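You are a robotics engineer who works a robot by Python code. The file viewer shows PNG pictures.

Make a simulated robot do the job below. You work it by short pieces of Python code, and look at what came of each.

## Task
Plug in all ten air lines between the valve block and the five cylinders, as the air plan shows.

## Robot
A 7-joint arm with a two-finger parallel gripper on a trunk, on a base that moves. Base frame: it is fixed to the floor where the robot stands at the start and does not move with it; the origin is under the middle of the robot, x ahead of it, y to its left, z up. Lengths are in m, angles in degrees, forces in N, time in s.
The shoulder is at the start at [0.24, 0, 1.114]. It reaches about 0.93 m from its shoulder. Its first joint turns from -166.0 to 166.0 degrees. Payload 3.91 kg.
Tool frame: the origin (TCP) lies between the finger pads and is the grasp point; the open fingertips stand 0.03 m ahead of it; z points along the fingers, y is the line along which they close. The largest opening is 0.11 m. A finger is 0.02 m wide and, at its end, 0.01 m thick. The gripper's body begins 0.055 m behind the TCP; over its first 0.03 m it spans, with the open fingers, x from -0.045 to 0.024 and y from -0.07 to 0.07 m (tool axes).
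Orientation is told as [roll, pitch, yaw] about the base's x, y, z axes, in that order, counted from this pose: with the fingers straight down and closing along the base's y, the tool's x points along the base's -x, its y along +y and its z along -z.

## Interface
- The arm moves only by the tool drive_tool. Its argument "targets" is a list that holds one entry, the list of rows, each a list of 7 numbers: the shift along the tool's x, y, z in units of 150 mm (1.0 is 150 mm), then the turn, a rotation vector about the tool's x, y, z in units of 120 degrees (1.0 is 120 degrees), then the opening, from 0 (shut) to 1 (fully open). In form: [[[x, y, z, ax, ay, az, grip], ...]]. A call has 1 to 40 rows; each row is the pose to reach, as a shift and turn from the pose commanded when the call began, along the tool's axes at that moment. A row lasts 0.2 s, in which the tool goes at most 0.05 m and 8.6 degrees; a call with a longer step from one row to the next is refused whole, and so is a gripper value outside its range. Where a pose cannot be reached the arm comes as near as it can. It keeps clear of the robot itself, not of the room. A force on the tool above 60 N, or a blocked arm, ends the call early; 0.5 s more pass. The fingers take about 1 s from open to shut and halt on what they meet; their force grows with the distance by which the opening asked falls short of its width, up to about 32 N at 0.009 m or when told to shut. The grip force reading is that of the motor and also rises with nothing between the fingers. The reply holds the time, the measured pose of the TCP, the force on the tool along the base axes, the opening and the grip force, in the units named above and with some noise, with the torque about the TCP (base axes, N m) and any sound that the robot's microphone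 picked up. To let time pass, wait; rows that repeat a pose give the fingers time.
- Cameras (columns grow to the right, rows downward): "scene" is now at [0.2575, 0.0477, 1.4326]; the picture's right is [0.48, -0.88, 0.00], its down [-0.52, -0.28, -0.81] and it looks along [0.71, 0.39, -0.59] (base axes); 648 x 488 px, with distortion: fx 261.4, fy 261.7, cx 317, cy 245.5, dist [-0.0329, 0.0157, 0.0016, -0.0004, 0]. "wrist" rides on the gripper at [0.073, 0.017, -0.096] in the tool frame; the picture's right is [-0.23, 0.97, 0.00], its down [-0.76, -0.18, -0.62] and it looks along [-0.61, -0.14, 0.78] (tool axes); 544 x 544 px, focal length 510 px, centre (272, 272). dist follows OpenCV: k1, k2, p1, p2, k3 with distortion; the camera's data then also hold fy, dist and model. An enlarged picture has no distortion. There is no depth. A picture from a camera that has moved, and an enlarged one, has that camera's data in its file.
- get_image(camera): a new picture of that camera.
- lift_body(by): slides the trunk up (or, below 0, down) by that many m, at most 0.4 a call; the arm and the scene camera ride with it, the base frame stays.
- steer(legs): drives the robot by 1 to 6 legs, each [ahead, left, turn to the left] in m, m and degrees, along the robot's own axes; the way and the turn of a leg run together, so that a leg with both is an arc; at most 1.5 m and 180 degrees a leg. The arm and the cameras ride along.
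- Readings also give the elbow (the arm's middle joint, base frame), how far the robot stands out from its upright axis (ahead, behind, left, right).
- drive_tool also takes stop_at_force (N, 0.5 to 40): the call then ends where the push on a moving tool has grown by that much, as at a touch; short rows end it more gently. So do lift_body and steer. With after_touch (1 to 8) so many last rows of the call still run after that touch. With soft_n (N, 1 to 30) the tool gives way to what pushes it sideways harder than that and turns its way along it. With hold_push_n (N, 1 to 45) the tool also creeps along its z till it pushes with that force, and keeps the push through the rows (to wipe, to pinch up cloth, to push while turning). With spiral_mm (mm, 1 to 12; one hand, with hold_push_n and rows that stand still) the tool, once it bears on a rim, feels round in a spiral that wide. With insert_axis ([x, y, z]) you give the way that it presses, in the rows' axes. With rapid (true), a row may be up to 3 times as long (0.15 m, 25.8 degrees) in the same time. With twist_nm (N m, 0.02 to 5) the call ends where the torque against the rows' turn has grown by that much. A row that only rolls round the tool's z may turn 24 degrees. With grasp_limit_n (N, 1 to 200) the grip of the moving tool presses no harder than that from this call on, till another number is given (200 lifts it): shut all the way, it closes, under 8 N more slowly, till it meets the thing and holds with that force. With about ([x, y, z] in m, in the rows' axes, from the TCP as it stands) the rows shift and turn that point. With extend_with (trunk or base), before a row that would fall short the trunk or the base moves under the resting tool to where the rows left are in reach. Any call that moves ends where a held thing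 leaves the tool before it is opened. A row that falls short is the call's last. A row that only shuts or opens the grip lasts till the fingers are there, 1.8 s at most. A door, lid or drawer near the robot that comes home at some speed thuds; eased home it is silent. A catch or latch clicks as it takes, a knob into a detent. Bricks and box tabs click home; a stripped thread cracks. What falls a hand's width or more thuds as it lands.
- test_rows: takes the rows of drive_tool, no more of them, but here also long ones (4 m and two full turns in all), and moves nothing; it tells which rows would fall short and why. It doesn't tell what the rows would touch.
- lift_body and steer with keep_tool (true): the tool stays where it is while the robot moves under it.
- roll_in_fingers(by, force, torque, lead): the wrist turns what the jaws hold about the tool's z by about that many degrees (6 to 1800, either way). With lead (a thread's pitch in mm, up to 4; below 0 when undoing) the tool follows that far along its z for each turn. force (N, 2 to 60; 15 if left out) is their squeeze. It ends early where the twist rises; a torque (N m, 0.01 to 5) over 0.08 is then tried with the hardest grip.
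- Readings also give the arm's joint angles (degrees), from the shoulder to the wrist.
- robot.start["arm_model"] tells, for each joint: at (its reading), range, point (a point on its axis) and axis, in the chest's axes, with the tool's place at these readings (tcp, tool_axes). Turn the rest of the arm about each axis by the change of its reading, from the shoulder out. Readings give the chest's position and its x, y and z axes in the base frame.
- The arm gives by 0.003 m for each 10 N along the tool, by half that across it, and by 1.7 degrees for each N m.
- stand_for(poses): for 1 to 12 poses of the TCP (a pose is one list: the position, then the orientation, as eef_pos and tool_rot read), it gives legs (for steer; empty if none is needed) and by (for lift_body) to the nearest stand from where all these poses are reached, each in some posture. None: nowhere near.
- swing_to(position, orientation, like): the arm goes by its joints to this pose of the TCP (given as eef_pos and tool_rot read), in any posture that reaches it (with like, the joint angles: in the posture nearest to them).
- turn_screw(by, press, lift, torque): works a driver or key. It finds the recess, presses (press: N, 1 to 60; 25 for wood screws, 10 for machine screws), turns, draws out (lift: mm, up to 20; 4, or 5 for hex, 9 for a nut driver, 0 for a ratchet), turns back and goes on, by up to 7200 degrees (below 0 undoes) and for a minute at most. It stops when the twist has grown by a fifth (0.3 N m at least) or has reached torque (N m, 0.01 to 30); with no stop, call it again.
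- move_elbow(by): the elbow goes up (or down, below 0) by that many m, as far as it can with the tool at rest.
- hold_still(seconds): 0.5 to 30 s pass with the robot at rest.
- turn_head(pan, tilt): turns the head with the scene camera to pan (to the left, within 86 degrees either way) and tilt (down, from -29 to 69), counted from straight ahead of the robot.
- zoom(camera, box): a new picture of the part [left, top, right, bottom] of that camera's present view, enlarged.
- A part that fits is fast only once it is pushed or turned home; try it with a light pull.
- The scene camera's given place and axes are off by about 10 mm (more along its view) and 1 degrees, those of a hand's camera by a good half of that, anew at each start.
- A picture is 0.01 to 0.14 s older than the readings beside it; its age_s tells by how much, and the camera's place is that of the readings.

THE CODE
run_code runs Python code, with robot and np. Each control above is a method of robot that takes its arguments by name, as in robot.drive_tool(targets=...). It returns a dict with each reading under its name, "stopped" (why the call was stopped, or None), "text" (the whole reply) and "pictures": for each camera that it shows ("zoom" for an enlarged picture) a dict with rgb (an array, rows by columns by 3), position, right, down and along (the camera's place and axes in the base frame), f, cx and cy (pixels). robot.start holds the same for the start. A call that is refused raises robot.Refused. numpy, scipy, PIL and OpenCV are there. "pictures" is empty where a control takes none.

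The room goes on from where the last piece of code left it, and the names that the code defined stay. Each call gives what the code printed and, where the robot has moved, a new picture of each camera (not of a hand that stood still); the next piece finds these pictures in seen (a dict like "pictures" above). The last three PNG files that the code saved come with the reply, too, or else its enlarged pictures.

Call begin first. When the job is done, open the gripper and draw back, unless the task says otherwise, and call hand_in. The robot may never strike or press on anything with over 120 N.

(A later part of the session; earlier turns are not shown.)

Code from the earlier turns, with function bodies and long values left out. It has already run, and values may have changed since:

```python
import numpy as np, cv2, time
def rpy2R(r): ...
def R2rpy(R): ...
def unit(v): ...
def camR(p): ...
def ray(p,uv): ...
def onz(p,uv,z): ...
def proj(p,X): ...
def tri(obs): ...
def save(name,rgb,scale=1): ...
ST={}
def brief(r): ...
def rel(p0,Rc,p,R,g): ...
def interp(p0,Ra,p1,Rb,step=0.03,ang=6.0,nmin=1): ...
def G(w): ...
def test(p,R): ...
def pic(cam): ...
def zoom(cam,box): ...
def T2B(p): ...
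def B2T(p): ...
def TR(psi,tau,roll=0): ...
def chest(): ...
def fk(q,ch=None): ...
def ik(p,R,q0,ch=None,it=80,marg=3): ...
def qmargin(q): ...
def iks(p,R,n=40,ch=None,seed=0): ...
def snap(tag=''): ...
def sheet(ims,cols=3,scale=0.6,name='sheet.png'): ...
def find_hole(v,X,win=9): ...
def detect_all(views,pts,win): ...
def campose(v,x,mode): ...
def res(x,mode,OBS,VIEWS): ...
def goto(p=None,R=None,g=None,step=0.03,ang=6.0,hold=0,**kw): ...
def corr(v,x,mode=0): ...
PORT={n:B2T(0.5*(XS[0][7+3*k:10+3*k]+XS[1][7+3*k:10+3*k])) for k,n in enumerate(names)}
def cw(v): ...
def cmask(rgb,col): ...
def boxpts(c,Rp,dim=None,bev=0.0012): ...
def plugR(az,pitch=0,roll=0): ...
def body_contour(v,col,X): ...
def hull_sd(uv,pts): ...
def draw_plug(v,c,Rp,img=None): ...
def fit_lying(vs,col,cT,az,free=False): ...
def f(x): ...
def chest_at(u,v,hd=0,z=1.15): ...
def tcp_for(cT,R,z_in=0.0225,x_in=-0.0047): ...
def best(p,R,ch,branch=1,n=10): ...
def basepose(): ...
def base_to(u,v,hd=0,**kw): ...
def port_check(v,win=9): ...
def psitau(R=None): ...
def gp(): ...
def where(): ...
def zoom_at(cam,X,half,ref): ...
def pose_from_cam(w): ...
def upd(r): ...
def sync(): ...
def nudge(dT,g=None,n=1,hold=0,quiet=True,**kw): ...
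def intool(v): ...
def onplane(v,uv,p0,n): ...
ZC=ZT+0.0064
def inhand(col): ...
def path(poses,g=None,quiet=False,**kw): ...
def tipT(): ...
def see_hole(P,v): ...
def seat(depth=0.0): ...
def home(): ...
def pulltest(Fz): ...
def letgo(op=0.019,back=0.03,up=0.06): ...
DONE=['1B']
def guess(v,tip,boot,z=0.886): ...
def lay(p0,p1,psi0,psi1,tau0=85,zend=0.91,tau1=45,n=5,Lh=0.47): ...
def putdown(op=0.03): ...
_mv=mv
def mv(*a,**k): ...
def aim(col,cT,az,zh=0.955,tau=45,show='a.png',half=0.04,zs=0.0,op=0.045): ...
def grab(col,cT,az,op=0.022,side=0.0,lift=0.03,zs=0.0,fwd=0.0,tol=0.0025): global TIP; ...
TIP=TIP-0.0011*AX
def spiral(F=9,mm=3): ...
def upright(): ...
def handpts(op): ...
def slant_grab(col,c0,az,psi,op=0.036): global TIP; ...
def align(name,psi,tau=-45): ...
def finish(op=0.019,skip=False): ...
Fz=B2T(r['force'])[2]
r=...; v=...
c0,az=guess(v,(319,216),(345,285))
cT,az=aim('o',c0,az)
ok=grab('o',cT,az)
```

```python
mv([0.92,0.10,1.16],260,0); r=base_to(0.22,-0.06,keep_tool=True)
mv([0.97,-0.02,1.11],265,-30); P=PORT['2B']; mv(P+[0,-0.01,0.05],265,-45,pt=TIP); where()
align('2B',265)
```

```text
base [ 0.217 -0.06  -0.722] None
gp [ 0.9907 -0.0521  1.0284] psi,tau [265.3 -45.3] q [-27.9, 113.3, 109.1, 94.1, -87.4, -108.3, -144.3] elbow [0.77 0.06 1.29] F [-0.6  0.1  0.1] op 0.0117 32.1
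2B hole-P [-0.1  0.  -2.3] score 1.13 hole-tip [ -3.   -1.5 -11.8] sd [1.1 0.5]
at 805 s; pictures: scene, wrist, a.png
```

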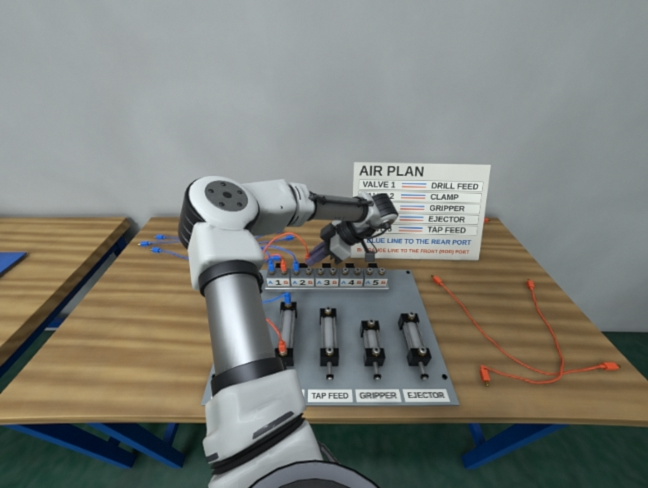

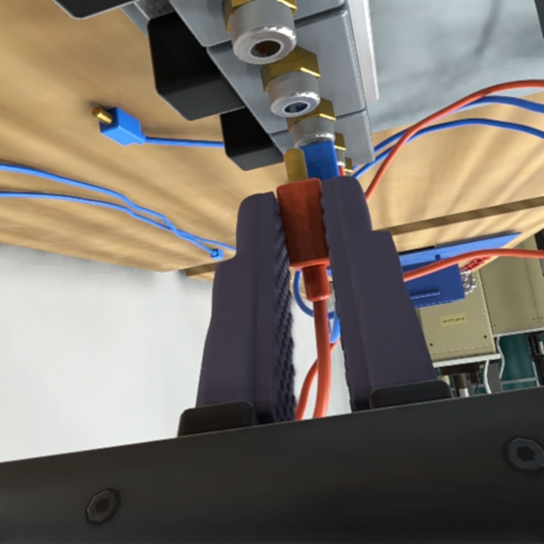

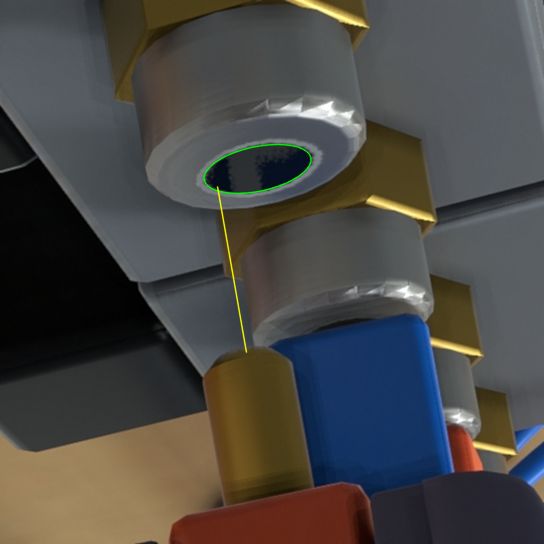

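```python
def seat():
    d=ST['d']; nudge([d[0],d[1],d[2]+0.006],hold=1,n=1); v=sync()
    Q,sc=see_hole(PORT[ST['port']],v); e=Q-tipT(); y=B2T(ST['R'][:,1]); y[2]=0; y=unit(y); ly=float(e@y)
    print('second look: side %.1f mm, down %.1f, score %.2f'%(ly*1e3,e[2]*1e3,sc))
    if sc>0.3 and abs(ly)<0.003: ST['Q']=Q; nudge(y*ly+[0,0,e[2]+0.003],hold=1); sync()
    r=nudge([0,0,-0.0165],n=11,stop_at_force=8); sync(); e=tipT()-ST['Q']; print('first stop',(e*1e3).round(1),bool(r['stopped']),B2T(r['force']).round(1))
    ST['sn']='snap' in r['text']
    return -e[2]
def home():
    sn=ST.get('sn',False); ST['sn']=False; e=tipT()-ST['Q']
    r=nudge([0,0,-(0.0185+e[2])],n=8,stop_at_force=22); sync(); F=B2T(r['force']); sn=sn or 'snap' in r['text']
    if not sn and F[2]<14:
        r=nudge([0,0,-0.005],n=5,stop_at_force=12); sync(); F=B2T(r['force']); sn='snap' in r['text']
    print('pushed',((tipT()-ST['Q'])*1e3).round(1),F.round(1),r['stopped'] is not None)
    return sn,F[2]
ok=finish()
if ok:
    mv([0.99,-0.06,1.16],250,-15); mv([0.98,0.0,1.19],140,10); mv([0.96,0.02,1.2],20,35,g=1.0); v=sync(); where(); save('b.png',v['rgb'],1.3)
```

```text
second look: side 0.6 mm, down -5.5, score 0.72
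first stop [ 0.4  1.  -8. ] True [ 0.1  0.9 -1.3]
   heard: snap
pushed [  0.9   0.4 -12.6] [ 1.6  1.2 13.8] False
pull -4.7 N, rose 0.1 mm
done ['1B', 'Df', '1A', 'Dr', '2A', 'Cr', 'Cf', '2B']
gp [0.9621 0.0195 1.1984] psi,tau [19.9 35.4] q [-69.8, 108.7, 65.1, 115.7, -84.5, -91.1, 110.2] elbow [0.6  0.24 1.29] F [-0.4  0.1  0.6] op 0.1094 0.1
at 827 s; pictures: scene, wrist, a.png, b.png
```

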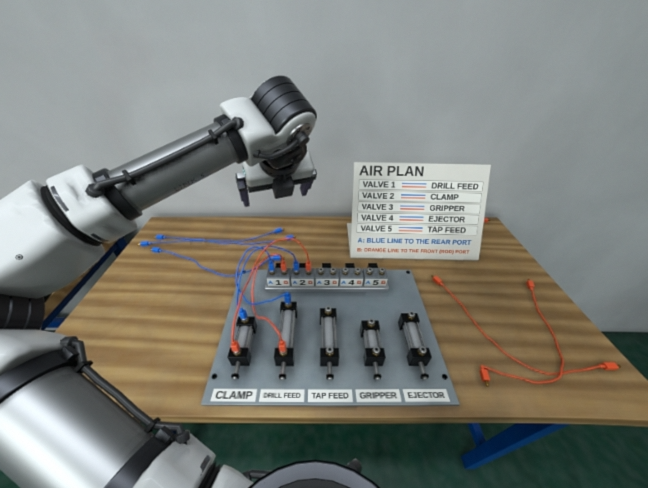

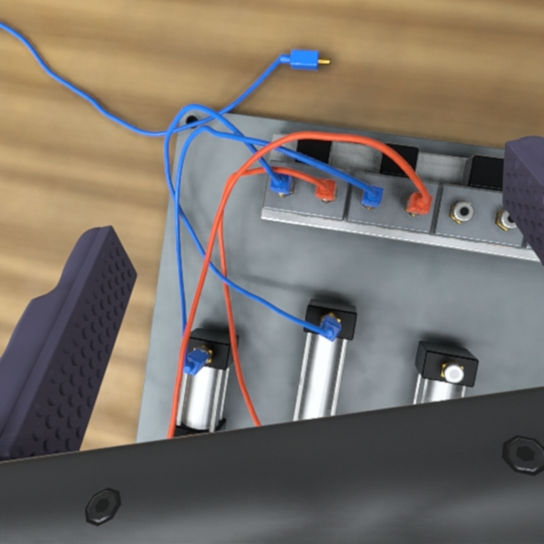

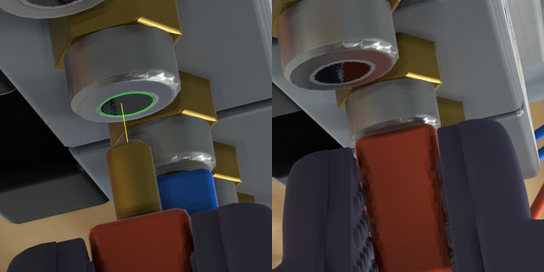

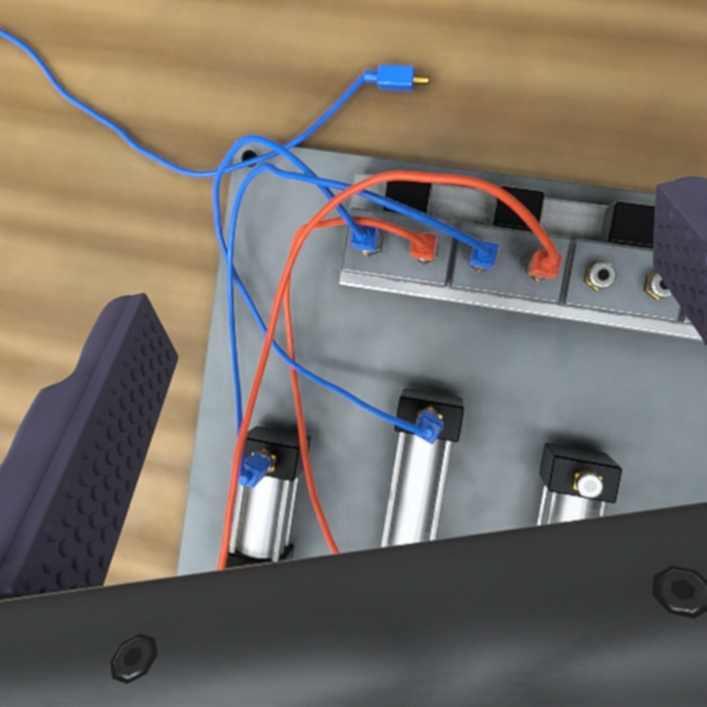

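```python
r=base_to(0.28,0.18)
mv([1.02,0.15,1.17],120,5); mv([1.08,0.10,1.15],230,10); mv([1.20,0.05,1.04],272,42,g=G(0.08)); where(); v=sync()
```

```text
base [ 0.279  0.18  -0.586] None
gp [1.2002 0.0475 1.0426] psi,tau [271.6  42.3] q [-28.6, 94.4, 88.6, 51.9, -131.1, -75.8, -112.0] elbow [0.85 0.31 1.19] F [-0.6 -0.3 -0.7] op 0.0795 0.1
at 840 s; pictures: scene, wrist
```

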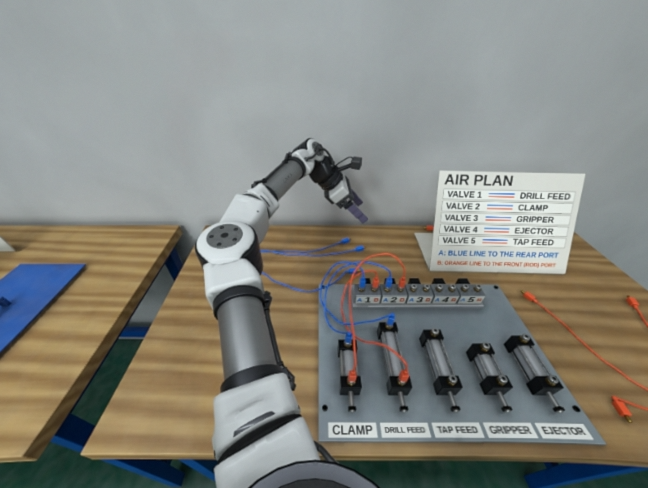

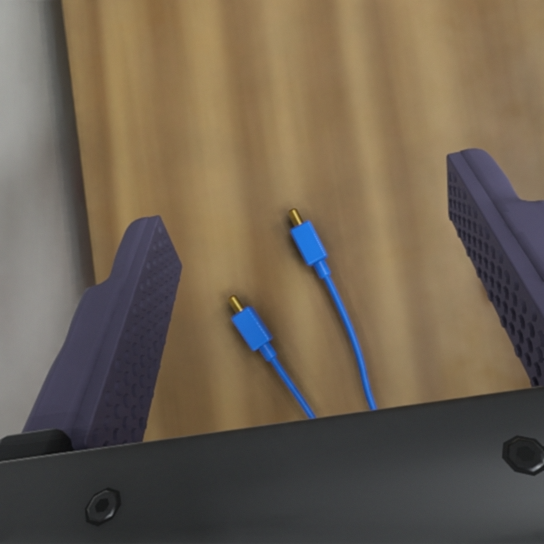

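```python
c0,az=guess(v,(292,210),(326,277)); az%=360; b2R=guess(v,(231,298),(271,359))
cT,az=aim('b',c0,az); where(); ok=grab('b',cT,az); TIP[1]=-0.001; where()
if ok:
    mv([1.19,0.03,1.02],275,40); mv([1.10,-0.02,1.10],270,10); where()
    r=base_to(0.22,-0.08,keep_tool=True)
    z=zoom('scene',[130,190,370,370])
```

```text
guess [1.2117 0.0338 0.886 ] -71.8 len 0.045
guess [1.2539 0.0791 0.886 ] -64.2 len 0.044
plug [1.2113 0.0335 0.8859] az 288.4 fit 0.32 mm
gp [1.2115 0.0348 0.9558] psi,tau [288.8  45.1] q [-34.3, 86.7, 93.0, 65.7, -122.1, -53.2, -128.1] elbow [0.84 0.35 1.14] F [ 0.8 -1.   0.6] op 0.0446 0.2
touch at [1.211  0.0356 0.8889] True
opening 0.012 32.6
in hand: front 13.5 mm, y -1.2, width 11.9, tip px [231.  91.]
gp [1.2118 0.0366 0.9219] psi,tau [288.7  44.8] q [-33.8, 83.4, 93.3, 64.1, -120.5, -52.6, -126.3] elbow [0.83 0.34 1.13] F [ 0.3 -0.7  0.4] op 0.012 31.3
gp [ 1.0985 -0.0213  1.0986] psi,tau [270.2   9.9] q [-22.5, 112.6, 95.4, 72.3, -119.6, -84.3, -139.8] elbow [0.84 0.27 1.3 ] F [ 0.4 -0.1 -1.1] op 0.012 32.3
base [ 0.218 -0.08  -0.58 ] None
at 861 s; pictures: scene, wrist, a.png
```

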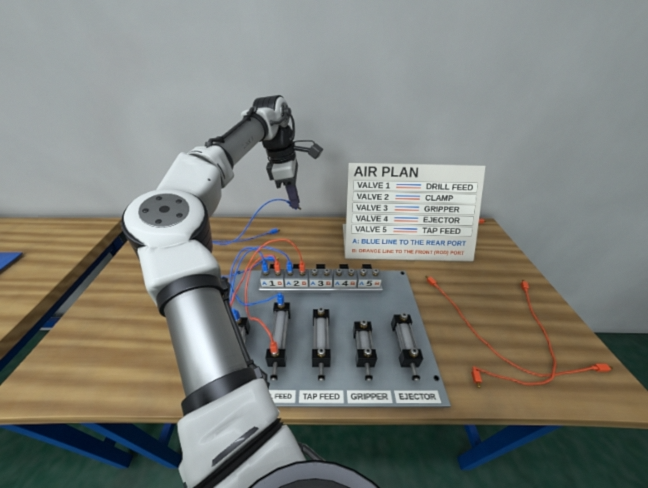

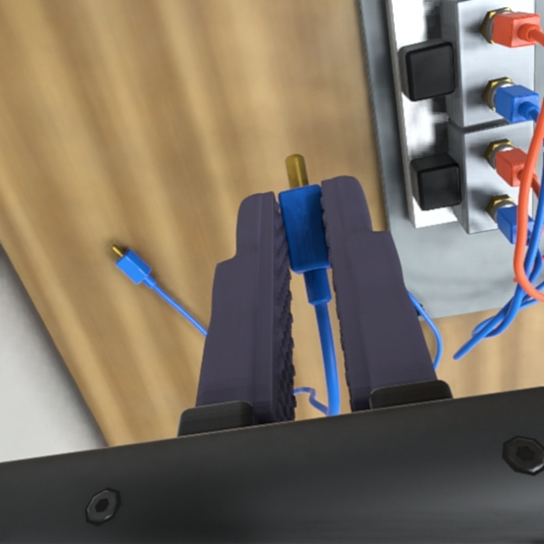

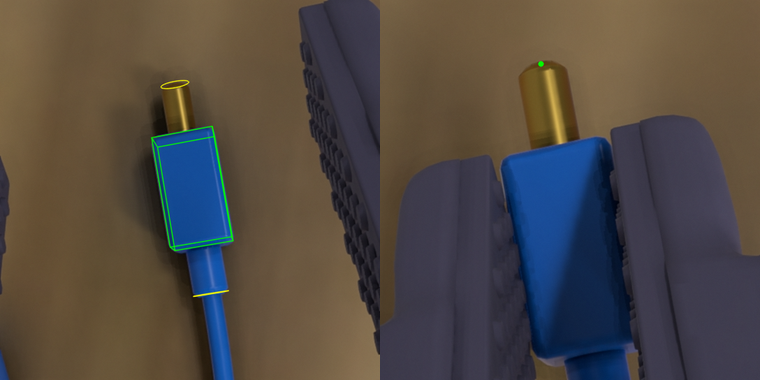

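```python
mv([1.0,-0.08,1.10],262,-15); mv([0.96,-0.14,1.09],260,-35); P=PORT['3A']; mv(P+[0,-0.015,0.05],260,-45,pt=TIP); where()
sc_=align('3A',260)
if sc_>0.35 and np.abs(ST['d'][:2]).max()<0.005:
    ok=finish()
    if ok:
        mv([0.98,-0.09,1.16],250,-15); mv([1.03,0.05,1.17],140,10); mv([1.15,0.20,1.10],60,40,g=G(0.09)); v=sync(); where(); save('b.png',v['rgb'],1.3)
```

```text
gp [ 0.9914 -0.0922  1.0258] psi,tau [260.4 -45. ] q [-25.8, 114.3, 110.4, 96.1, -87.1, -105.6, -143.5] elbow [0.78 0.03 1.3 ] F [-0.5  0.4 -0.2] op 0.0119 32.2
3A hole-P [-0.4  0.1 -1.1] score 0.59 hole-tip [  1.2  -0.8 -10.7] sd [0.7 0.7]
second look: side -0.2 mm, down -5.6, score 0.52
first stop [-1.  -1.1 -5.3] True [-0.4 -2.9 -0.9]
   heard: snap
pushed [ -0.3  -1.4 -10.4] [-2.3 -4.1 17. ] False
pull -4.2 N, rose 1.6 mm
done ['1B', 'Df', '1A', 'Dr', '2A', 'Cr', 'Cf', '2B', '3A']
gp [1.1496 0.2005 1.0991] psi,tau [60.1 40.3] q [-47.0, 107.4, 99.1, 64.6, -69.9, -81.3, 100.1] elbow [0.72 0.15 1.27] F [-0.8 -0.1 -0.5] op 0.0898 0.1
at 891 s; pictures: scene, wrist, a.png, b.png
```

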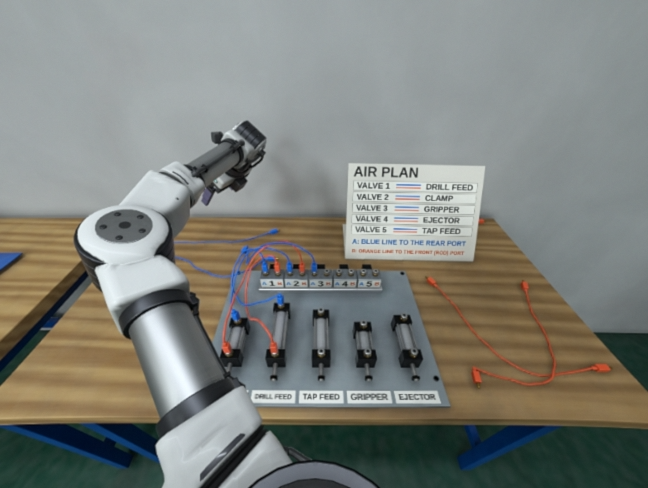

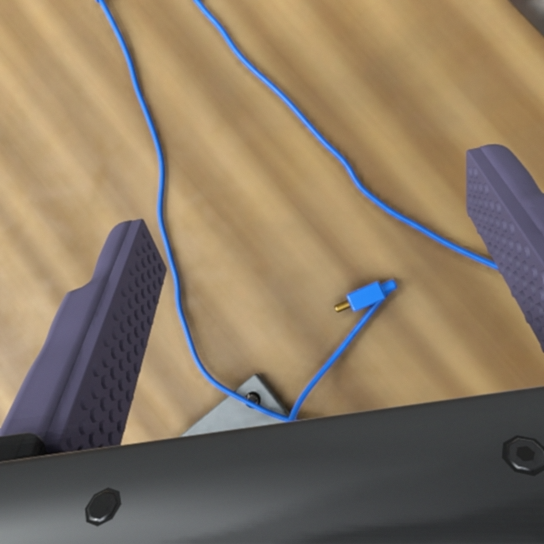

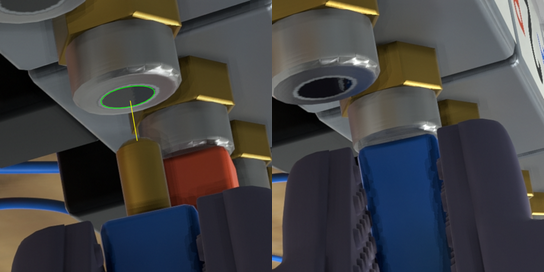

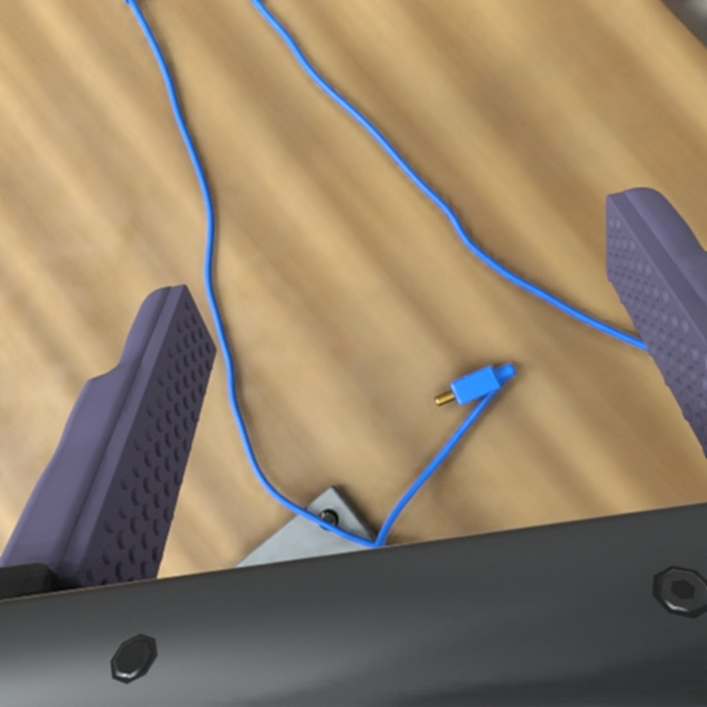

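```python
c0,az=guess(v,(335,308),(396,284))
z=zoom('wrist',[305,240,425,360])
```

```text
guess [1.1485 0.1672 0.886 ] 162.0 len 0.045
at 891 s; pictures: 945_zoom.png
```

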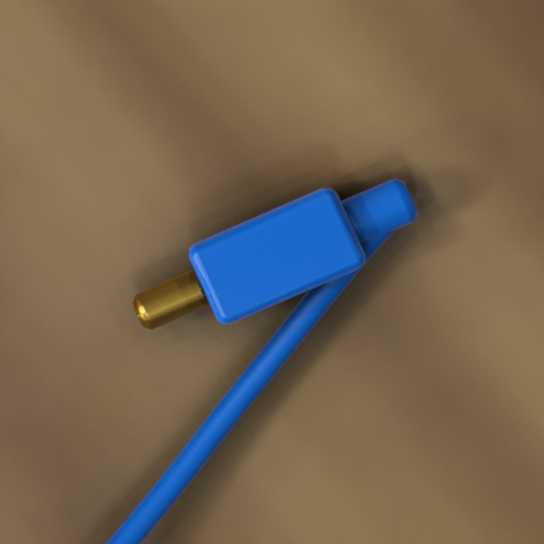

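```python
r=base_to(0.27,0.08,keep_tool=True)
mv([1.13,0.17,1.08],120,10); mv([c0[0],c0[1],0.97],162,0,g=G(0.04),hold=1); v=sync(); where()
z=cw(zoom_at('wrist',T2B([c0[0],c0[1],ZC]),0.04,v)); 
nudge([0,0,0],g=G(0.022)); sync()
r=mv([c0[0],c0[1],0.905],162,0,step=0.015,stop_at_force=3); v=sync(); print(r['stopped']); save('a.png',v['rgb'][100:400,150:450],1.5)
r=mv([c0[0],c0[1],0.8905],162,0,step=0.003,stop_at_force=3); v=sync(); print(r['stopped']); where()
```

```text
base [ 0.267  0.079 -0.403] None
gp [1.1485 0.169  0.9703] psi,tau [161.9  -0.6] q [-41.7, 93.3, 89.4, 66.1, -92.7, -91.4, -6.7] elbow [0.8  0.29 1.19] F [-0.1 -1.2  0.1] op 0.0402 0.0
None
None
gp [1.1472 0.1674 0.8901] psi,tau [162.5   0.5] q [-40.9, 86.5, 91.9, 65.2, -87.6, -87.4, -7.2] elbow [0.8  0.29 1.14] F [ 0.3 -0.5 -0.3] op 0.0223 0.1
at 905 s; pictures: scene, wrist, a.png
```

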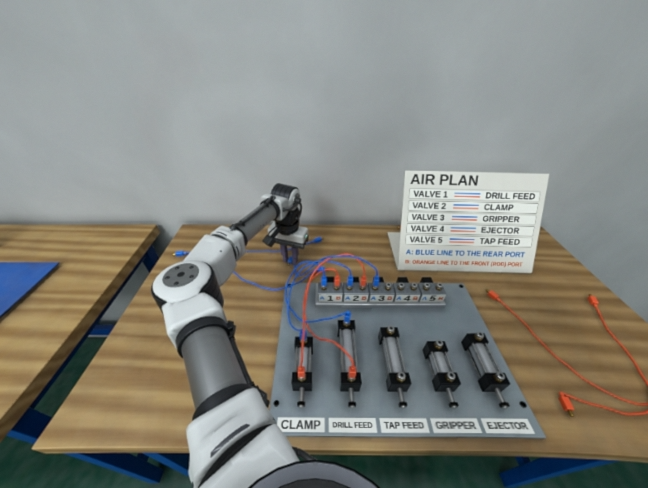

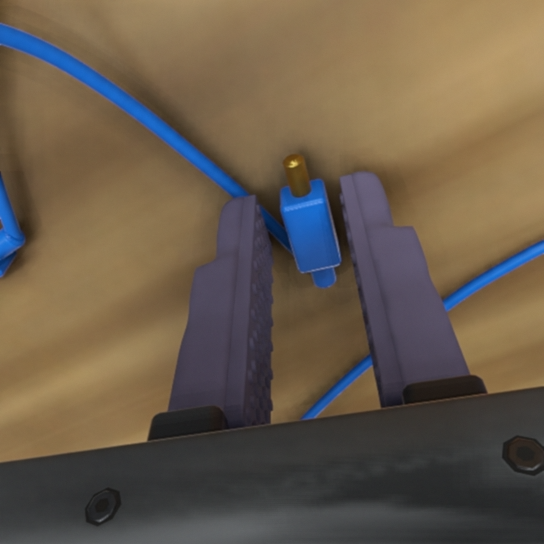

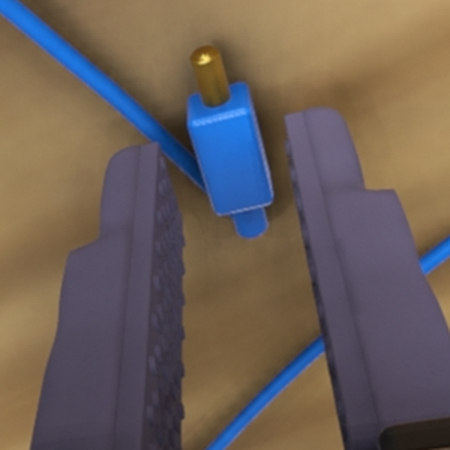

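```python
r=nudge([0,0,0],g=0.0,hold=2); print(r['opening']); sync()
nudge([0,0,0.012],n=2); sync()
mv([1.158,0.188,0.903],50,0); sync(); where()
r=mv([1.158,0.188,0.8905],50,0,step=0.002,stop_at_force=3); sync(); where()
nudge([0,0,0],g=G(0.024),hold=1); nudge([0,0,0.09],n=4)
mv([1.158,0.188,1.0],50,45)
cT,az=aim('b',[1.158,0.188,0.886],50); where()
```

```text
0.012
gp [1.1582 0.1864 0.9029] psi,tau [50.   0.1] q [-40.0, 85.1, 87.1, 59.7, -84.2, -89.9, 110.0] elbow [0.81 0.28 1.14] F [ 0.1 -0.5 -0.4] op 0.0119 31.9
gp [1.1581 0.1885 0.8914] psi,tau [50.   0.2] q [-39.9, 84.1, 87.3, 59.3, -83.4, -89.1, 110.4] elbow [0.81 0.28 1.13] F [0.5 0.4 0.2] op 0.0119 31.9
plug [1.1574 0.1874 0.8859] az 51.4 fit 0.27 mm
gp [1.1571 0.1873 0.953 ] psi,tau [50.  44.6] q [-45.0, 94.5, 100.8, 93.2, -49.7, -87.4, 76.7] elbow [0.79 0.3  1.18] F [-0.4 -0.2  0.5] op 0.0449 0.0
at 921 s; pictures: scene, wrist, a.png
```

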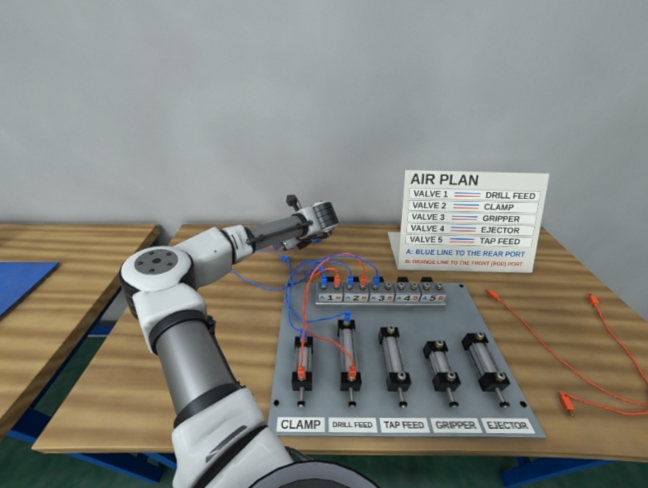

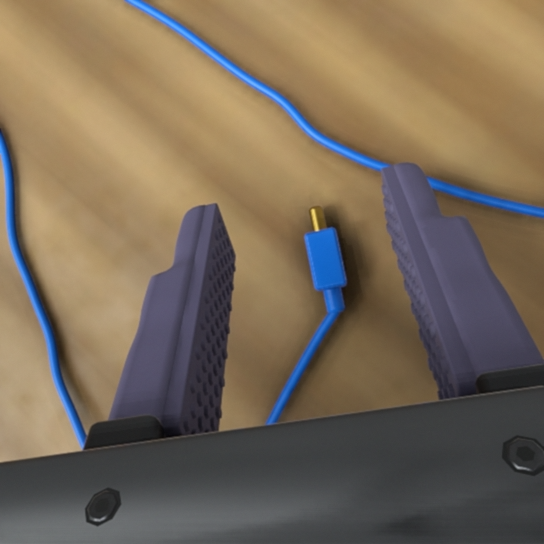

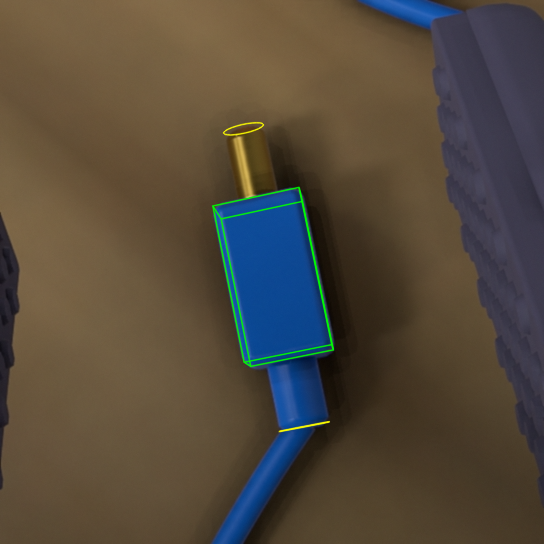

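```python
ok=grab('b',cT,az); TIP[1]=-0.001; where()
if ok:
    save('b.png',ST['handimg'],0.5)
    mv([1.13,0.15,1.08],55,40); mv([1.04,0.08,1.25],80,28); where(); mv([0.92,0.0,1.26],115,10); where()
    r=base_to(0.08,-0.2,keep_tool=True)
    mv([0.85,-0.12,1.17],160,-15); P=PORT['Gr']; mv(P+[0,0,0.08],180,-45,pt=TIP); mv(P+[0,0,0.04],180,-45,pt=TIP); where()
    align('Gr',180)
```

```text
touch at [1.1577 0.1872 0.888 ] True
opening 0.0119 31.5
in hand: front 13.3 mm, y -0.9, width 11.9, tip px [234.  93.]
gp [1.1564 0.1859 0.9194] psi,tau [51.6 44.7] q [-43.6, 92.6, 103.2, 91.9, -48.3, -87.0, 73.8] elbow [0.8  0.3  1.17] F [-0.8  0.4  0.1] op 0.0119 31.5
!! short by 0.0180 m 2.4 deg [-36.5, 123.5, 84.5, 80.4, -96.9, -115.6, 61.3]
gp [1.049  0.0875 1.2361] psi,tau [77.9 29.2] q [-36.5, 123.5, 84.5, 80.4, -96.9, -115.6, 61.3] elbow [0.77 0.23 1.36] F [ 0.5  0.6 -0.4] op 0.0119 32.0
!! short by 0.1474 m 40.2 deg [-36.8, 123.2, 83.9, 80.7, -97.7, -115.8, 59.8]
gp [1.0455 0.0848 1.2355] psi,tau [79.  28.2] q [-36.8, 123.2, 83.9, 80.7, -97.7, -115.8, 59.8] elbow [0.77 0.23 1.36] F [-0.   0.2 -0.7] op 0.0119 32.1
base [ 0.148 -0.098 -0.486] None
gp [ 0.8306 -0.1886  1.0083] psi,tau [180.3 -45.1] q [-54.2, 104.0, 92.3, 143.7, -50.7, -80.5, -98.6] elbow [0.62 0.16 1.24] F [-0.5 -0.5  0.2] op 0.0119 31.8
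Gr hole-P [-0.  -0.4 -1.1] score 0.53 hole-tip [ -1.2   0.6 -10.1] sd [0.8 0.9]
at 949 s; pictures: scene, wrist, b.png, a.png
```

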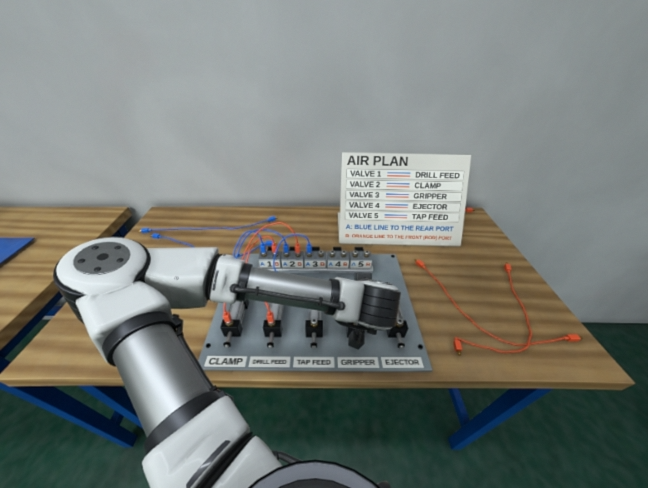

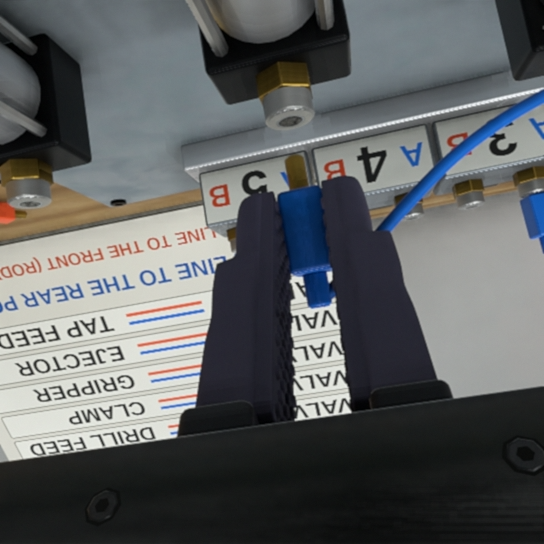

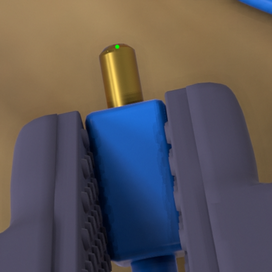

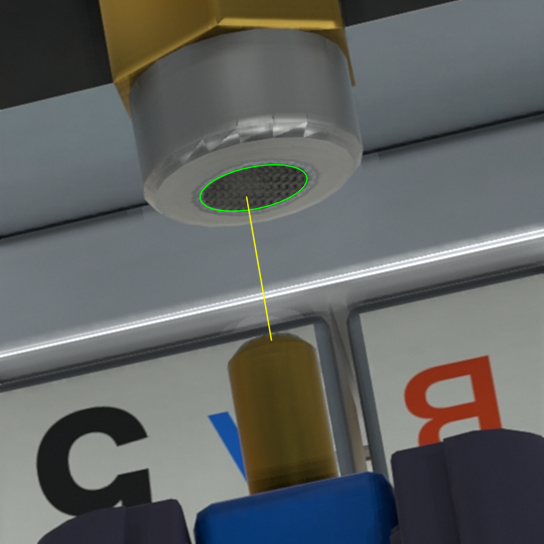

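```python
def mv(*a,**k):
    r=_mv(*a,**k)
    if r['elbow'][2]<1.04: print('!! elbow low',B2T(r['elbow']).round(2),r['joint angles'])
    if not r['stopped'] and (ST['err'][0]>0.04 or ST['err'][1]>10):
        ST['psi']=psitau()[0]; where(); raise RuntimeError('fell short')
    return r
ok=finish()
if ok:
    mv([0.83,-0.17,1.14],165,-10); mv([0.88,-0.13,1.17],90,10); mv([0.93,-0.08,1.2],20,35,g=1.0); v=sync(); where(); save('b.png',v['rgb'],1.3)
```

```text
second look: side 0.7 mm, down -5.6, score 0.31
first stop [ 0.1  0.3 -6.8] True [0.4 0.1 0.6]
   heard: snap
pushed [ -0.1  -0.1 -12. ] [ 3.5  0.5 12.9] False
pull -4.6 N, rose 0.8 mm
done ['1B', 'Df', '1A', 'Dr', '2A', 'Cr', 'Cf', '2B', '3A', 'Gr']
gp [ 0.9291 -0.0803  1.1994] psi,tau [19.9 34.9] q [-55.9, 108.8, 67.7, 108.5, -81.1, -95.6, 106.2] elbow [0.61 0.16 1.29] F [-0.1 -0.2  0.2] op 0.1098 0.0
at 968 s; pictures: scene, wrist, a.png, b.png
```

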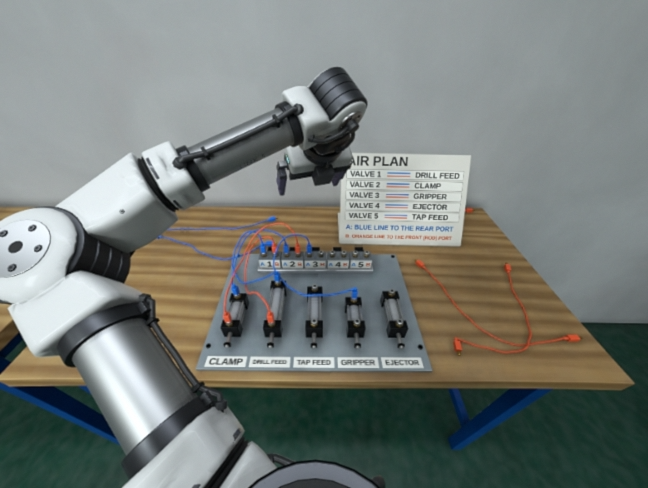

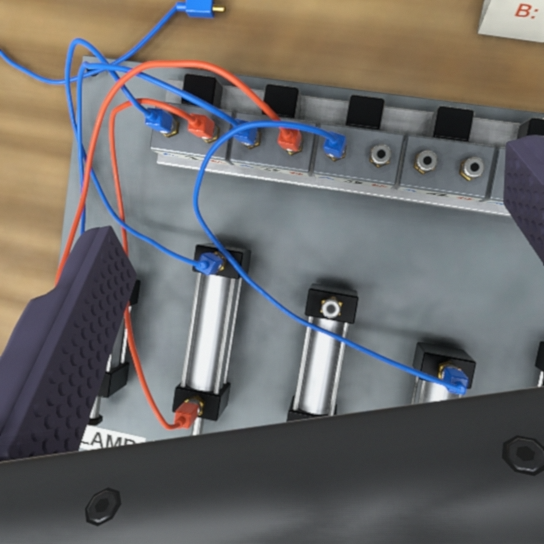

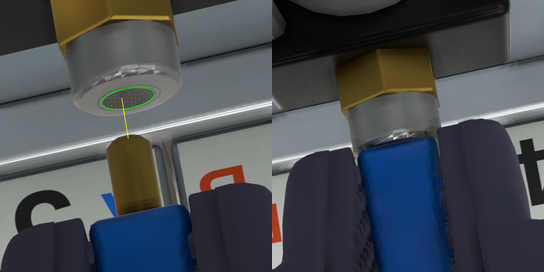

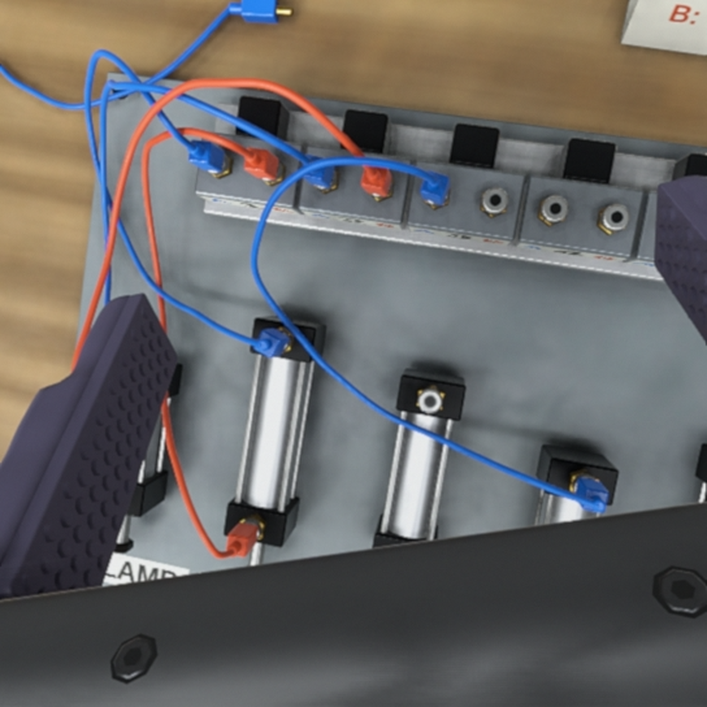

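```python
r=base_to(0.10,-0.62)
mv([0.80,-0.50,1.14],100,10); mv([0.78,-0.45,1.06],170,30,g=G(0.09)); where(); v=sync()
```

```text
base [ 0.098 -0.615 -0.735] None
gp [ 0.7808 -0.4505  1.0582] psi,tau [170.2  29.5] q [-58.6, 110.4, 97.6, 84.7, -119.0, -113.3, -15.9] elbow [ 0.55 -0.35  1.28] F [-1.1 -0.   0.7] op 0.0902 0.0
at 979 s; pictures: scene, wrist
```

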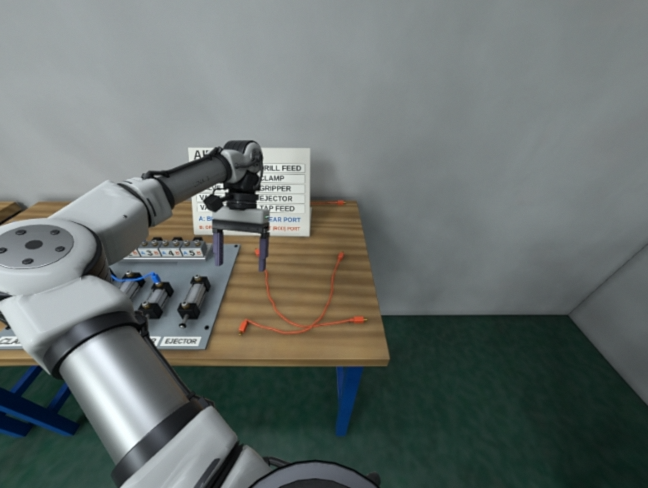

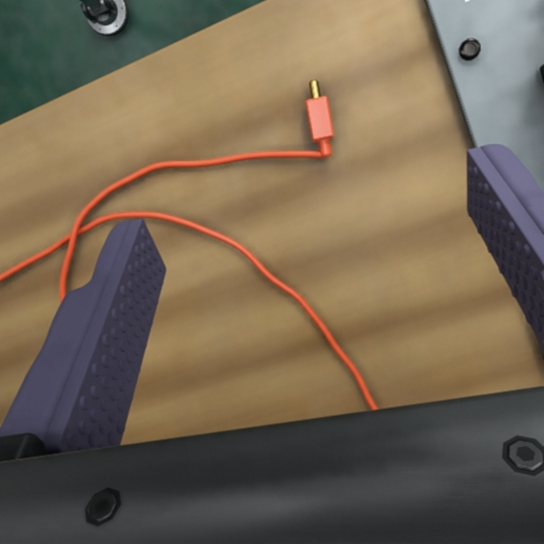

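```python
c0,az=guess(v,(313,81),(326,156)); az%=360
mv([c0[0],c0[1],0.98],az,38)
cT,az=aim('o',c0,az,zh=0.94); where()
assert ST['err'][0]<0.005 and ST['err'][1]<1.5
ok=grab('o',cT,az); TIP[1]=-0.001; where()
if ok:
    save('b.png',ST['handimg'],0.5)
    mv([0.74,-0.42,1.0],172,25); mv([0.75,-0.37,1.08],175,0)
    r=base_to(0.04,-0.22,keep_tool=True)
    P=PORT['Gf']; mv(P+[-0.005,-0.04,0.10],180,-35,pt=TIP); mv(P+[0,0,0.04],180,-45,pt=TIP); where()
    align('Gf',180)
```

```text
guess [ 0.7308 -0.4334  0.886 ] 169.6 len 0.044
plug [ 0.731  -0.4334  0.8859] az 164.2 fit 1.59 mm
gp [ 0.7321 -0.4323  0.9406] psi,tau [169.5  44.9] q [-53.6, 106.8, 118.3, 86.0, -120.8, -108.3, -12.8] elbow [ 0.58 -0.36  1.25] F [ 0.8 -0.3 -0.1] op 0.0447 0.1
touch at [ 0.7314 -0.4344  0.887 ] True
opening 0.0118 31.9
in hand: front 13.3 mm, y -1.2, width 12.4, tip px [231.  94.]
gp [ 0.7331 -0.4337  0.917 ] psi,tau [163.8  44.9] q [-52.5, 105.0, 119.1, 87.2, -116.3, -107.2, -10.1] elbow [ 0.58 -0.36  1.24] F [-0.3 -0.1 -0.2] op 0.0118 31.8
base [ 0.04  -0.215 -0.521] None
gp [ 0.7624 -0.1899  1.0099] psi,tau [180.2 -44.7] q [-75.2, 96.7, 90.7, 138.9, -50.9, -67.9, -74.9] elbow [0.41 0.12 1.21] F [-0.2 -0.1 -0.2] op 0.0117 32.2
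Gf hole-P [ 0.   0.3 -2.5] score 0.80 hole-tip [ -0.3   0.1 -12.2] sd [0.5 0.8]
at 1008 s; pictures: scene, wrist, b.png, a.png
```

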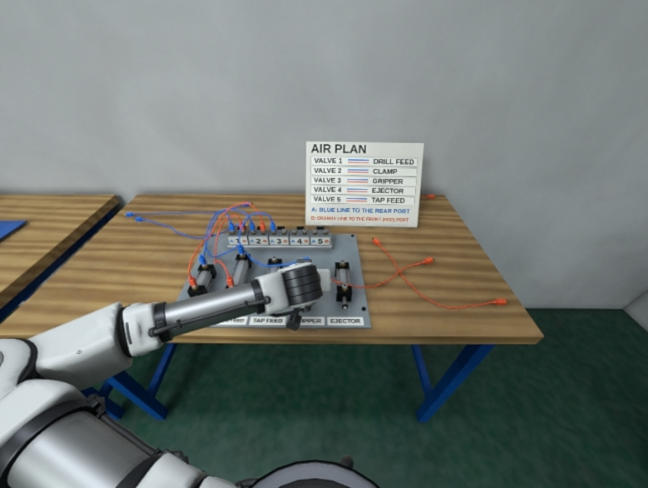

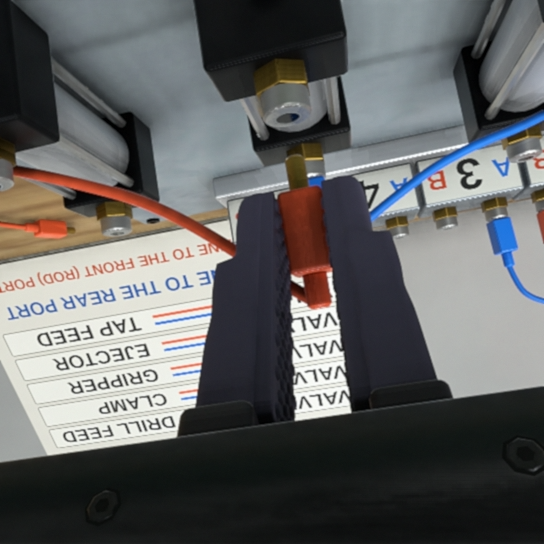

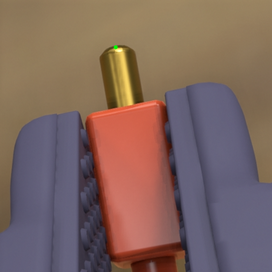

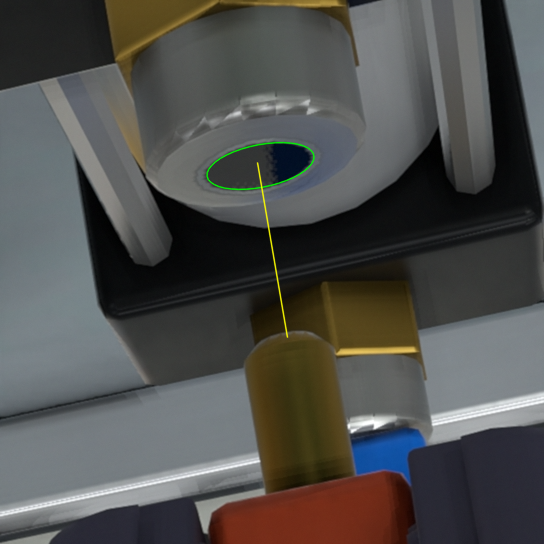

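```python
ok=finish()
if ok:
    mv([0.76,-0.2,1.15],180,-10); r=base_to(0.12,-0.55); where()
    mv([0.90,-0.53,1.12],260,10); mv([0.93,-0.56,1.06],295,40,g=G(0.08)); v=sync(); where()
```

```text
second look: side 0.2 mm, down -5.2, score 0.66
first stop [ 0.7  0.6 -5.8] True [-0.1  0.1  1. ]
   heard: snap
pushed [  0.5   0.1 -11.2] [ 4.7 -2.8 19.3] False
pull -3.2 N, rose 0.4 mm
done ['1B', 'Df', '1A', 'Dr', '2A', 'Cr', 'Cf', '2B', '3A', 'Gr', 'Gf']
base [ 0.119 -0.542 -0.486] None
gp [ 0.8411 -0.5266  1.1527] psi,tau [180.2 -10. ] q [-60.2, 109.9, 70.8, 105.4, -107.2, -95.6, -50.8] elbow [ 0.56 -0.27  1.29] F [ 0.1  0.2 -0.5] op 0.0189 0.1
gp [ 0.929  -0.5582  1.0614] psi,tau [295.2  40.3] q [-62.6, 96.2, 83.4, 97.4, -118.1, -60.9, -146.7] elbow [ 0.56 -0.24  1.2 ] F [0.3 0.3 0.2] op 0.0799 0.0
at 1030 s; pictures: scene, wrist, a.png
```

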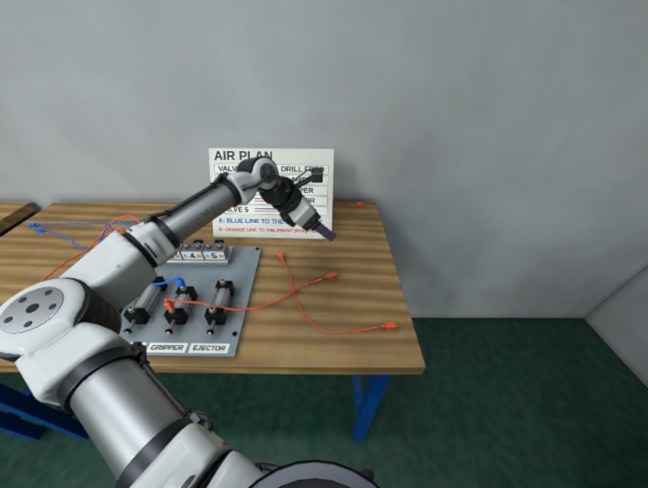

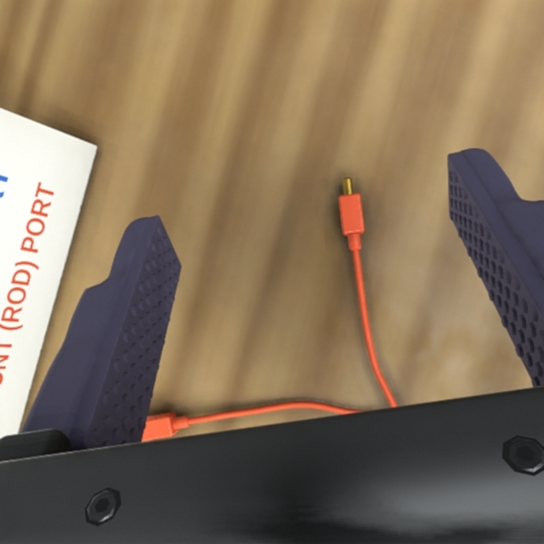

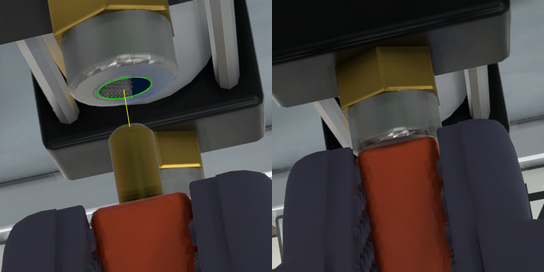

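```python
c0,az=guess(v,(347,178),(356,250)); az%=360
cT,az=aim('o',c0,az); where()
assert ST['err'][0]<0.005 and ST['err'][1]<1.5
ok=grab('o',cT,az); TIP[1]=-0.001; where()
if ok:
    save('b.png',ST['handimg'],0.5)
    mv([0.90,-0.50,1.05],280,40); mv([0.88,-0.36,1.17],265,20); where()
    r=base_to(0.2,-0.3,keep_tool=True)
    mv([0.92,-0.16,1.20],260,0); r=base_to(0.22,-0.13,keep_tool=True); mv([0.97,-0.11,1.13],260,-30); where()
    P=PORT['3B']; mv(P+[0,-0.01,0.05],260,-45,pt=TIP); where()
    align('3B',260)
```

```text
guess [ 0.9234 -0.5876  0.886 ] -68.1 len 0.045
plug [ 0.9236 -0.5882  0.8859] az 290.8 fit 0.44 mm
gp [ 0.9247 -0.5878  0.956 ] psi,tau [291.4  45.1] q [-62.1, 84.5, 91.1, 99.2, -111.9, -52.6, -139.8] elbow [ 0.56 -0.25  1.12] F [-0.  -0.1 -0.4] op 0.0451 0.1
touch at [ 0.9234 -0.5879  0.8883] True
opening 0.0119 32.5
in hand: front 13.4 mm, y -1.5, width 11.7, tip px [227.  94.]
gp [ 0.922  -0.588   0.9175] psi,tau [290.4  44.9] q [-62.0, 81.7, 93.6, 98.2, -110.2, -51.5, -136.8] elbow [ 0.56 -0.25  1.1 ] F [0.5 0.3 0.1] op 0.0119 32.1
gp [ 0.878  -0.3622  1.1694] psi,tau [265.2  20.2] q [-63.9, 106.6, 76.6, 70.7, -122.6, -104.3, -101.9] elbow [ 0.55 -0.25  1.27] F [0.4 0.2 0.3] op 0.0119 32.1
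base [ 0.199 -0.3   -0.404] None
base [ 0.219 -0.131 -0.321] None
gp [ 0.9686 -0.1086  1.1316] psi,tau [260.  -29.9] q [-42.4, 120.4, 90.3, 98.1, -98.2, -106.4, -132.5] elbow [0.71 0.05 1.34] F [ 0.4  0.2 -1.2] op 0.0119 31.8
gp [ 0.9905 -0.1218  1.0257] psi,tau [260. -45.] q [-29.6, 113.9, 107.6, 98.1, -85.1, -106.7, -141.9] elbow [0.76 0.   1.29] F [ 0.2 -0.1  0.5] op 0.0119 32.5
3B hole-P [-0.8  0.1 -1.2] score 0.82 hole-tip [ -1.4   1.2 -11.4] sd [0.5 1.1]
at 1063 s; pictures: scene, wrist, b.png, a.png
```

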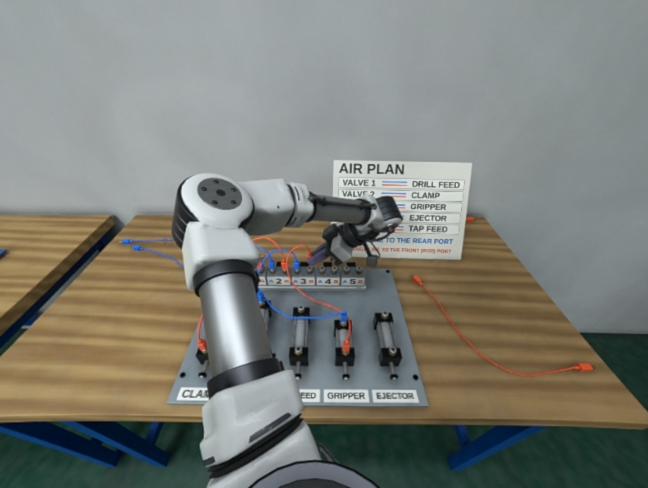

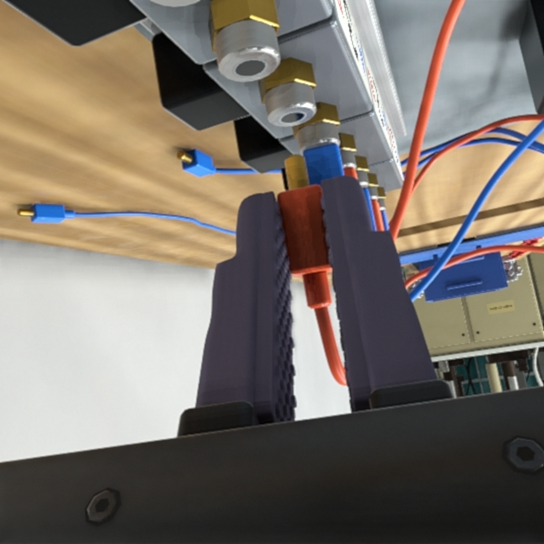

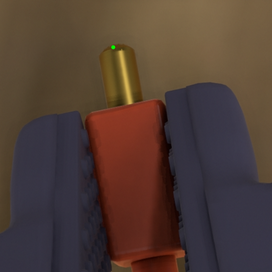

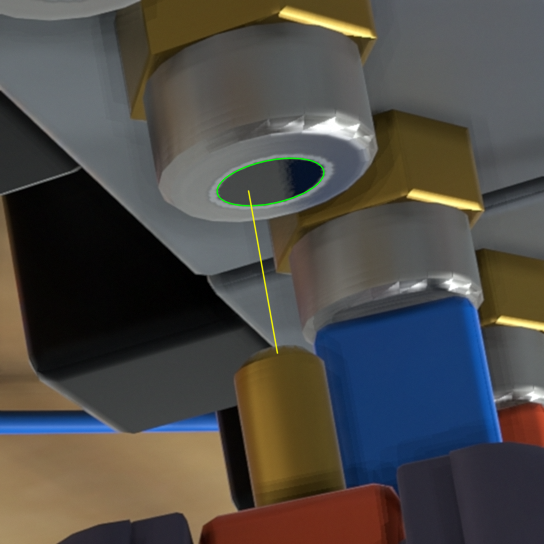

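```python
ok=finish()
if ok:
    mv([0.98,-0.11,1.17],255,-10); r=base_to(0.28,0.17); where()
    mv([1.22,0.10,1.08],290,40); cT,az=aim('b',b2R[0],b2R[1]%360,show='b.png'); where()
```

```text
second look: side 0.4 mm, down -6.5, score 0.55
first stop [-0.9  1.2 -5.9] True [0.4 2.4 0.5]
   heard: snap
pushed [-1.4  0.9 -9.2] [ 0.4  4.4 21.2] False
pull -4.6 N, rose 1.3 mm
done ['1B', 'Df', '1A', 'Dr', '2A', 'Cr', 'Cf', '2B', '3A', 'Gr', 'Gf', '3B']
base [ 0.281  0.175 -0.664] None
gp [1.0428 0.1917 1.1692] psi,tau [254.6  -9.8] q [-47.4, 115.8, 79.9, 88.3, -107.2, -104.8, -118.9] elbow [0.77 0.38 1.32] F [-0.3 -0.7  0. ] op 0.0188 0.0
plug [1.252  0.0771 0.8859] az 296.7 fit 0.36 mm
gp [1.2515 0.0783 0.955 ] psi,tau [295.7  45. ] q [-33.2, 81.6, 80.1, 57.0, -109.6, -60.6, -131.5] elbow [0.84 0.33 1.1 ] F [ 0.  -0.7  1.2] op 0.0445 0.0
at 1084 s; pictures: scene, wrist, a.png, b.png
```

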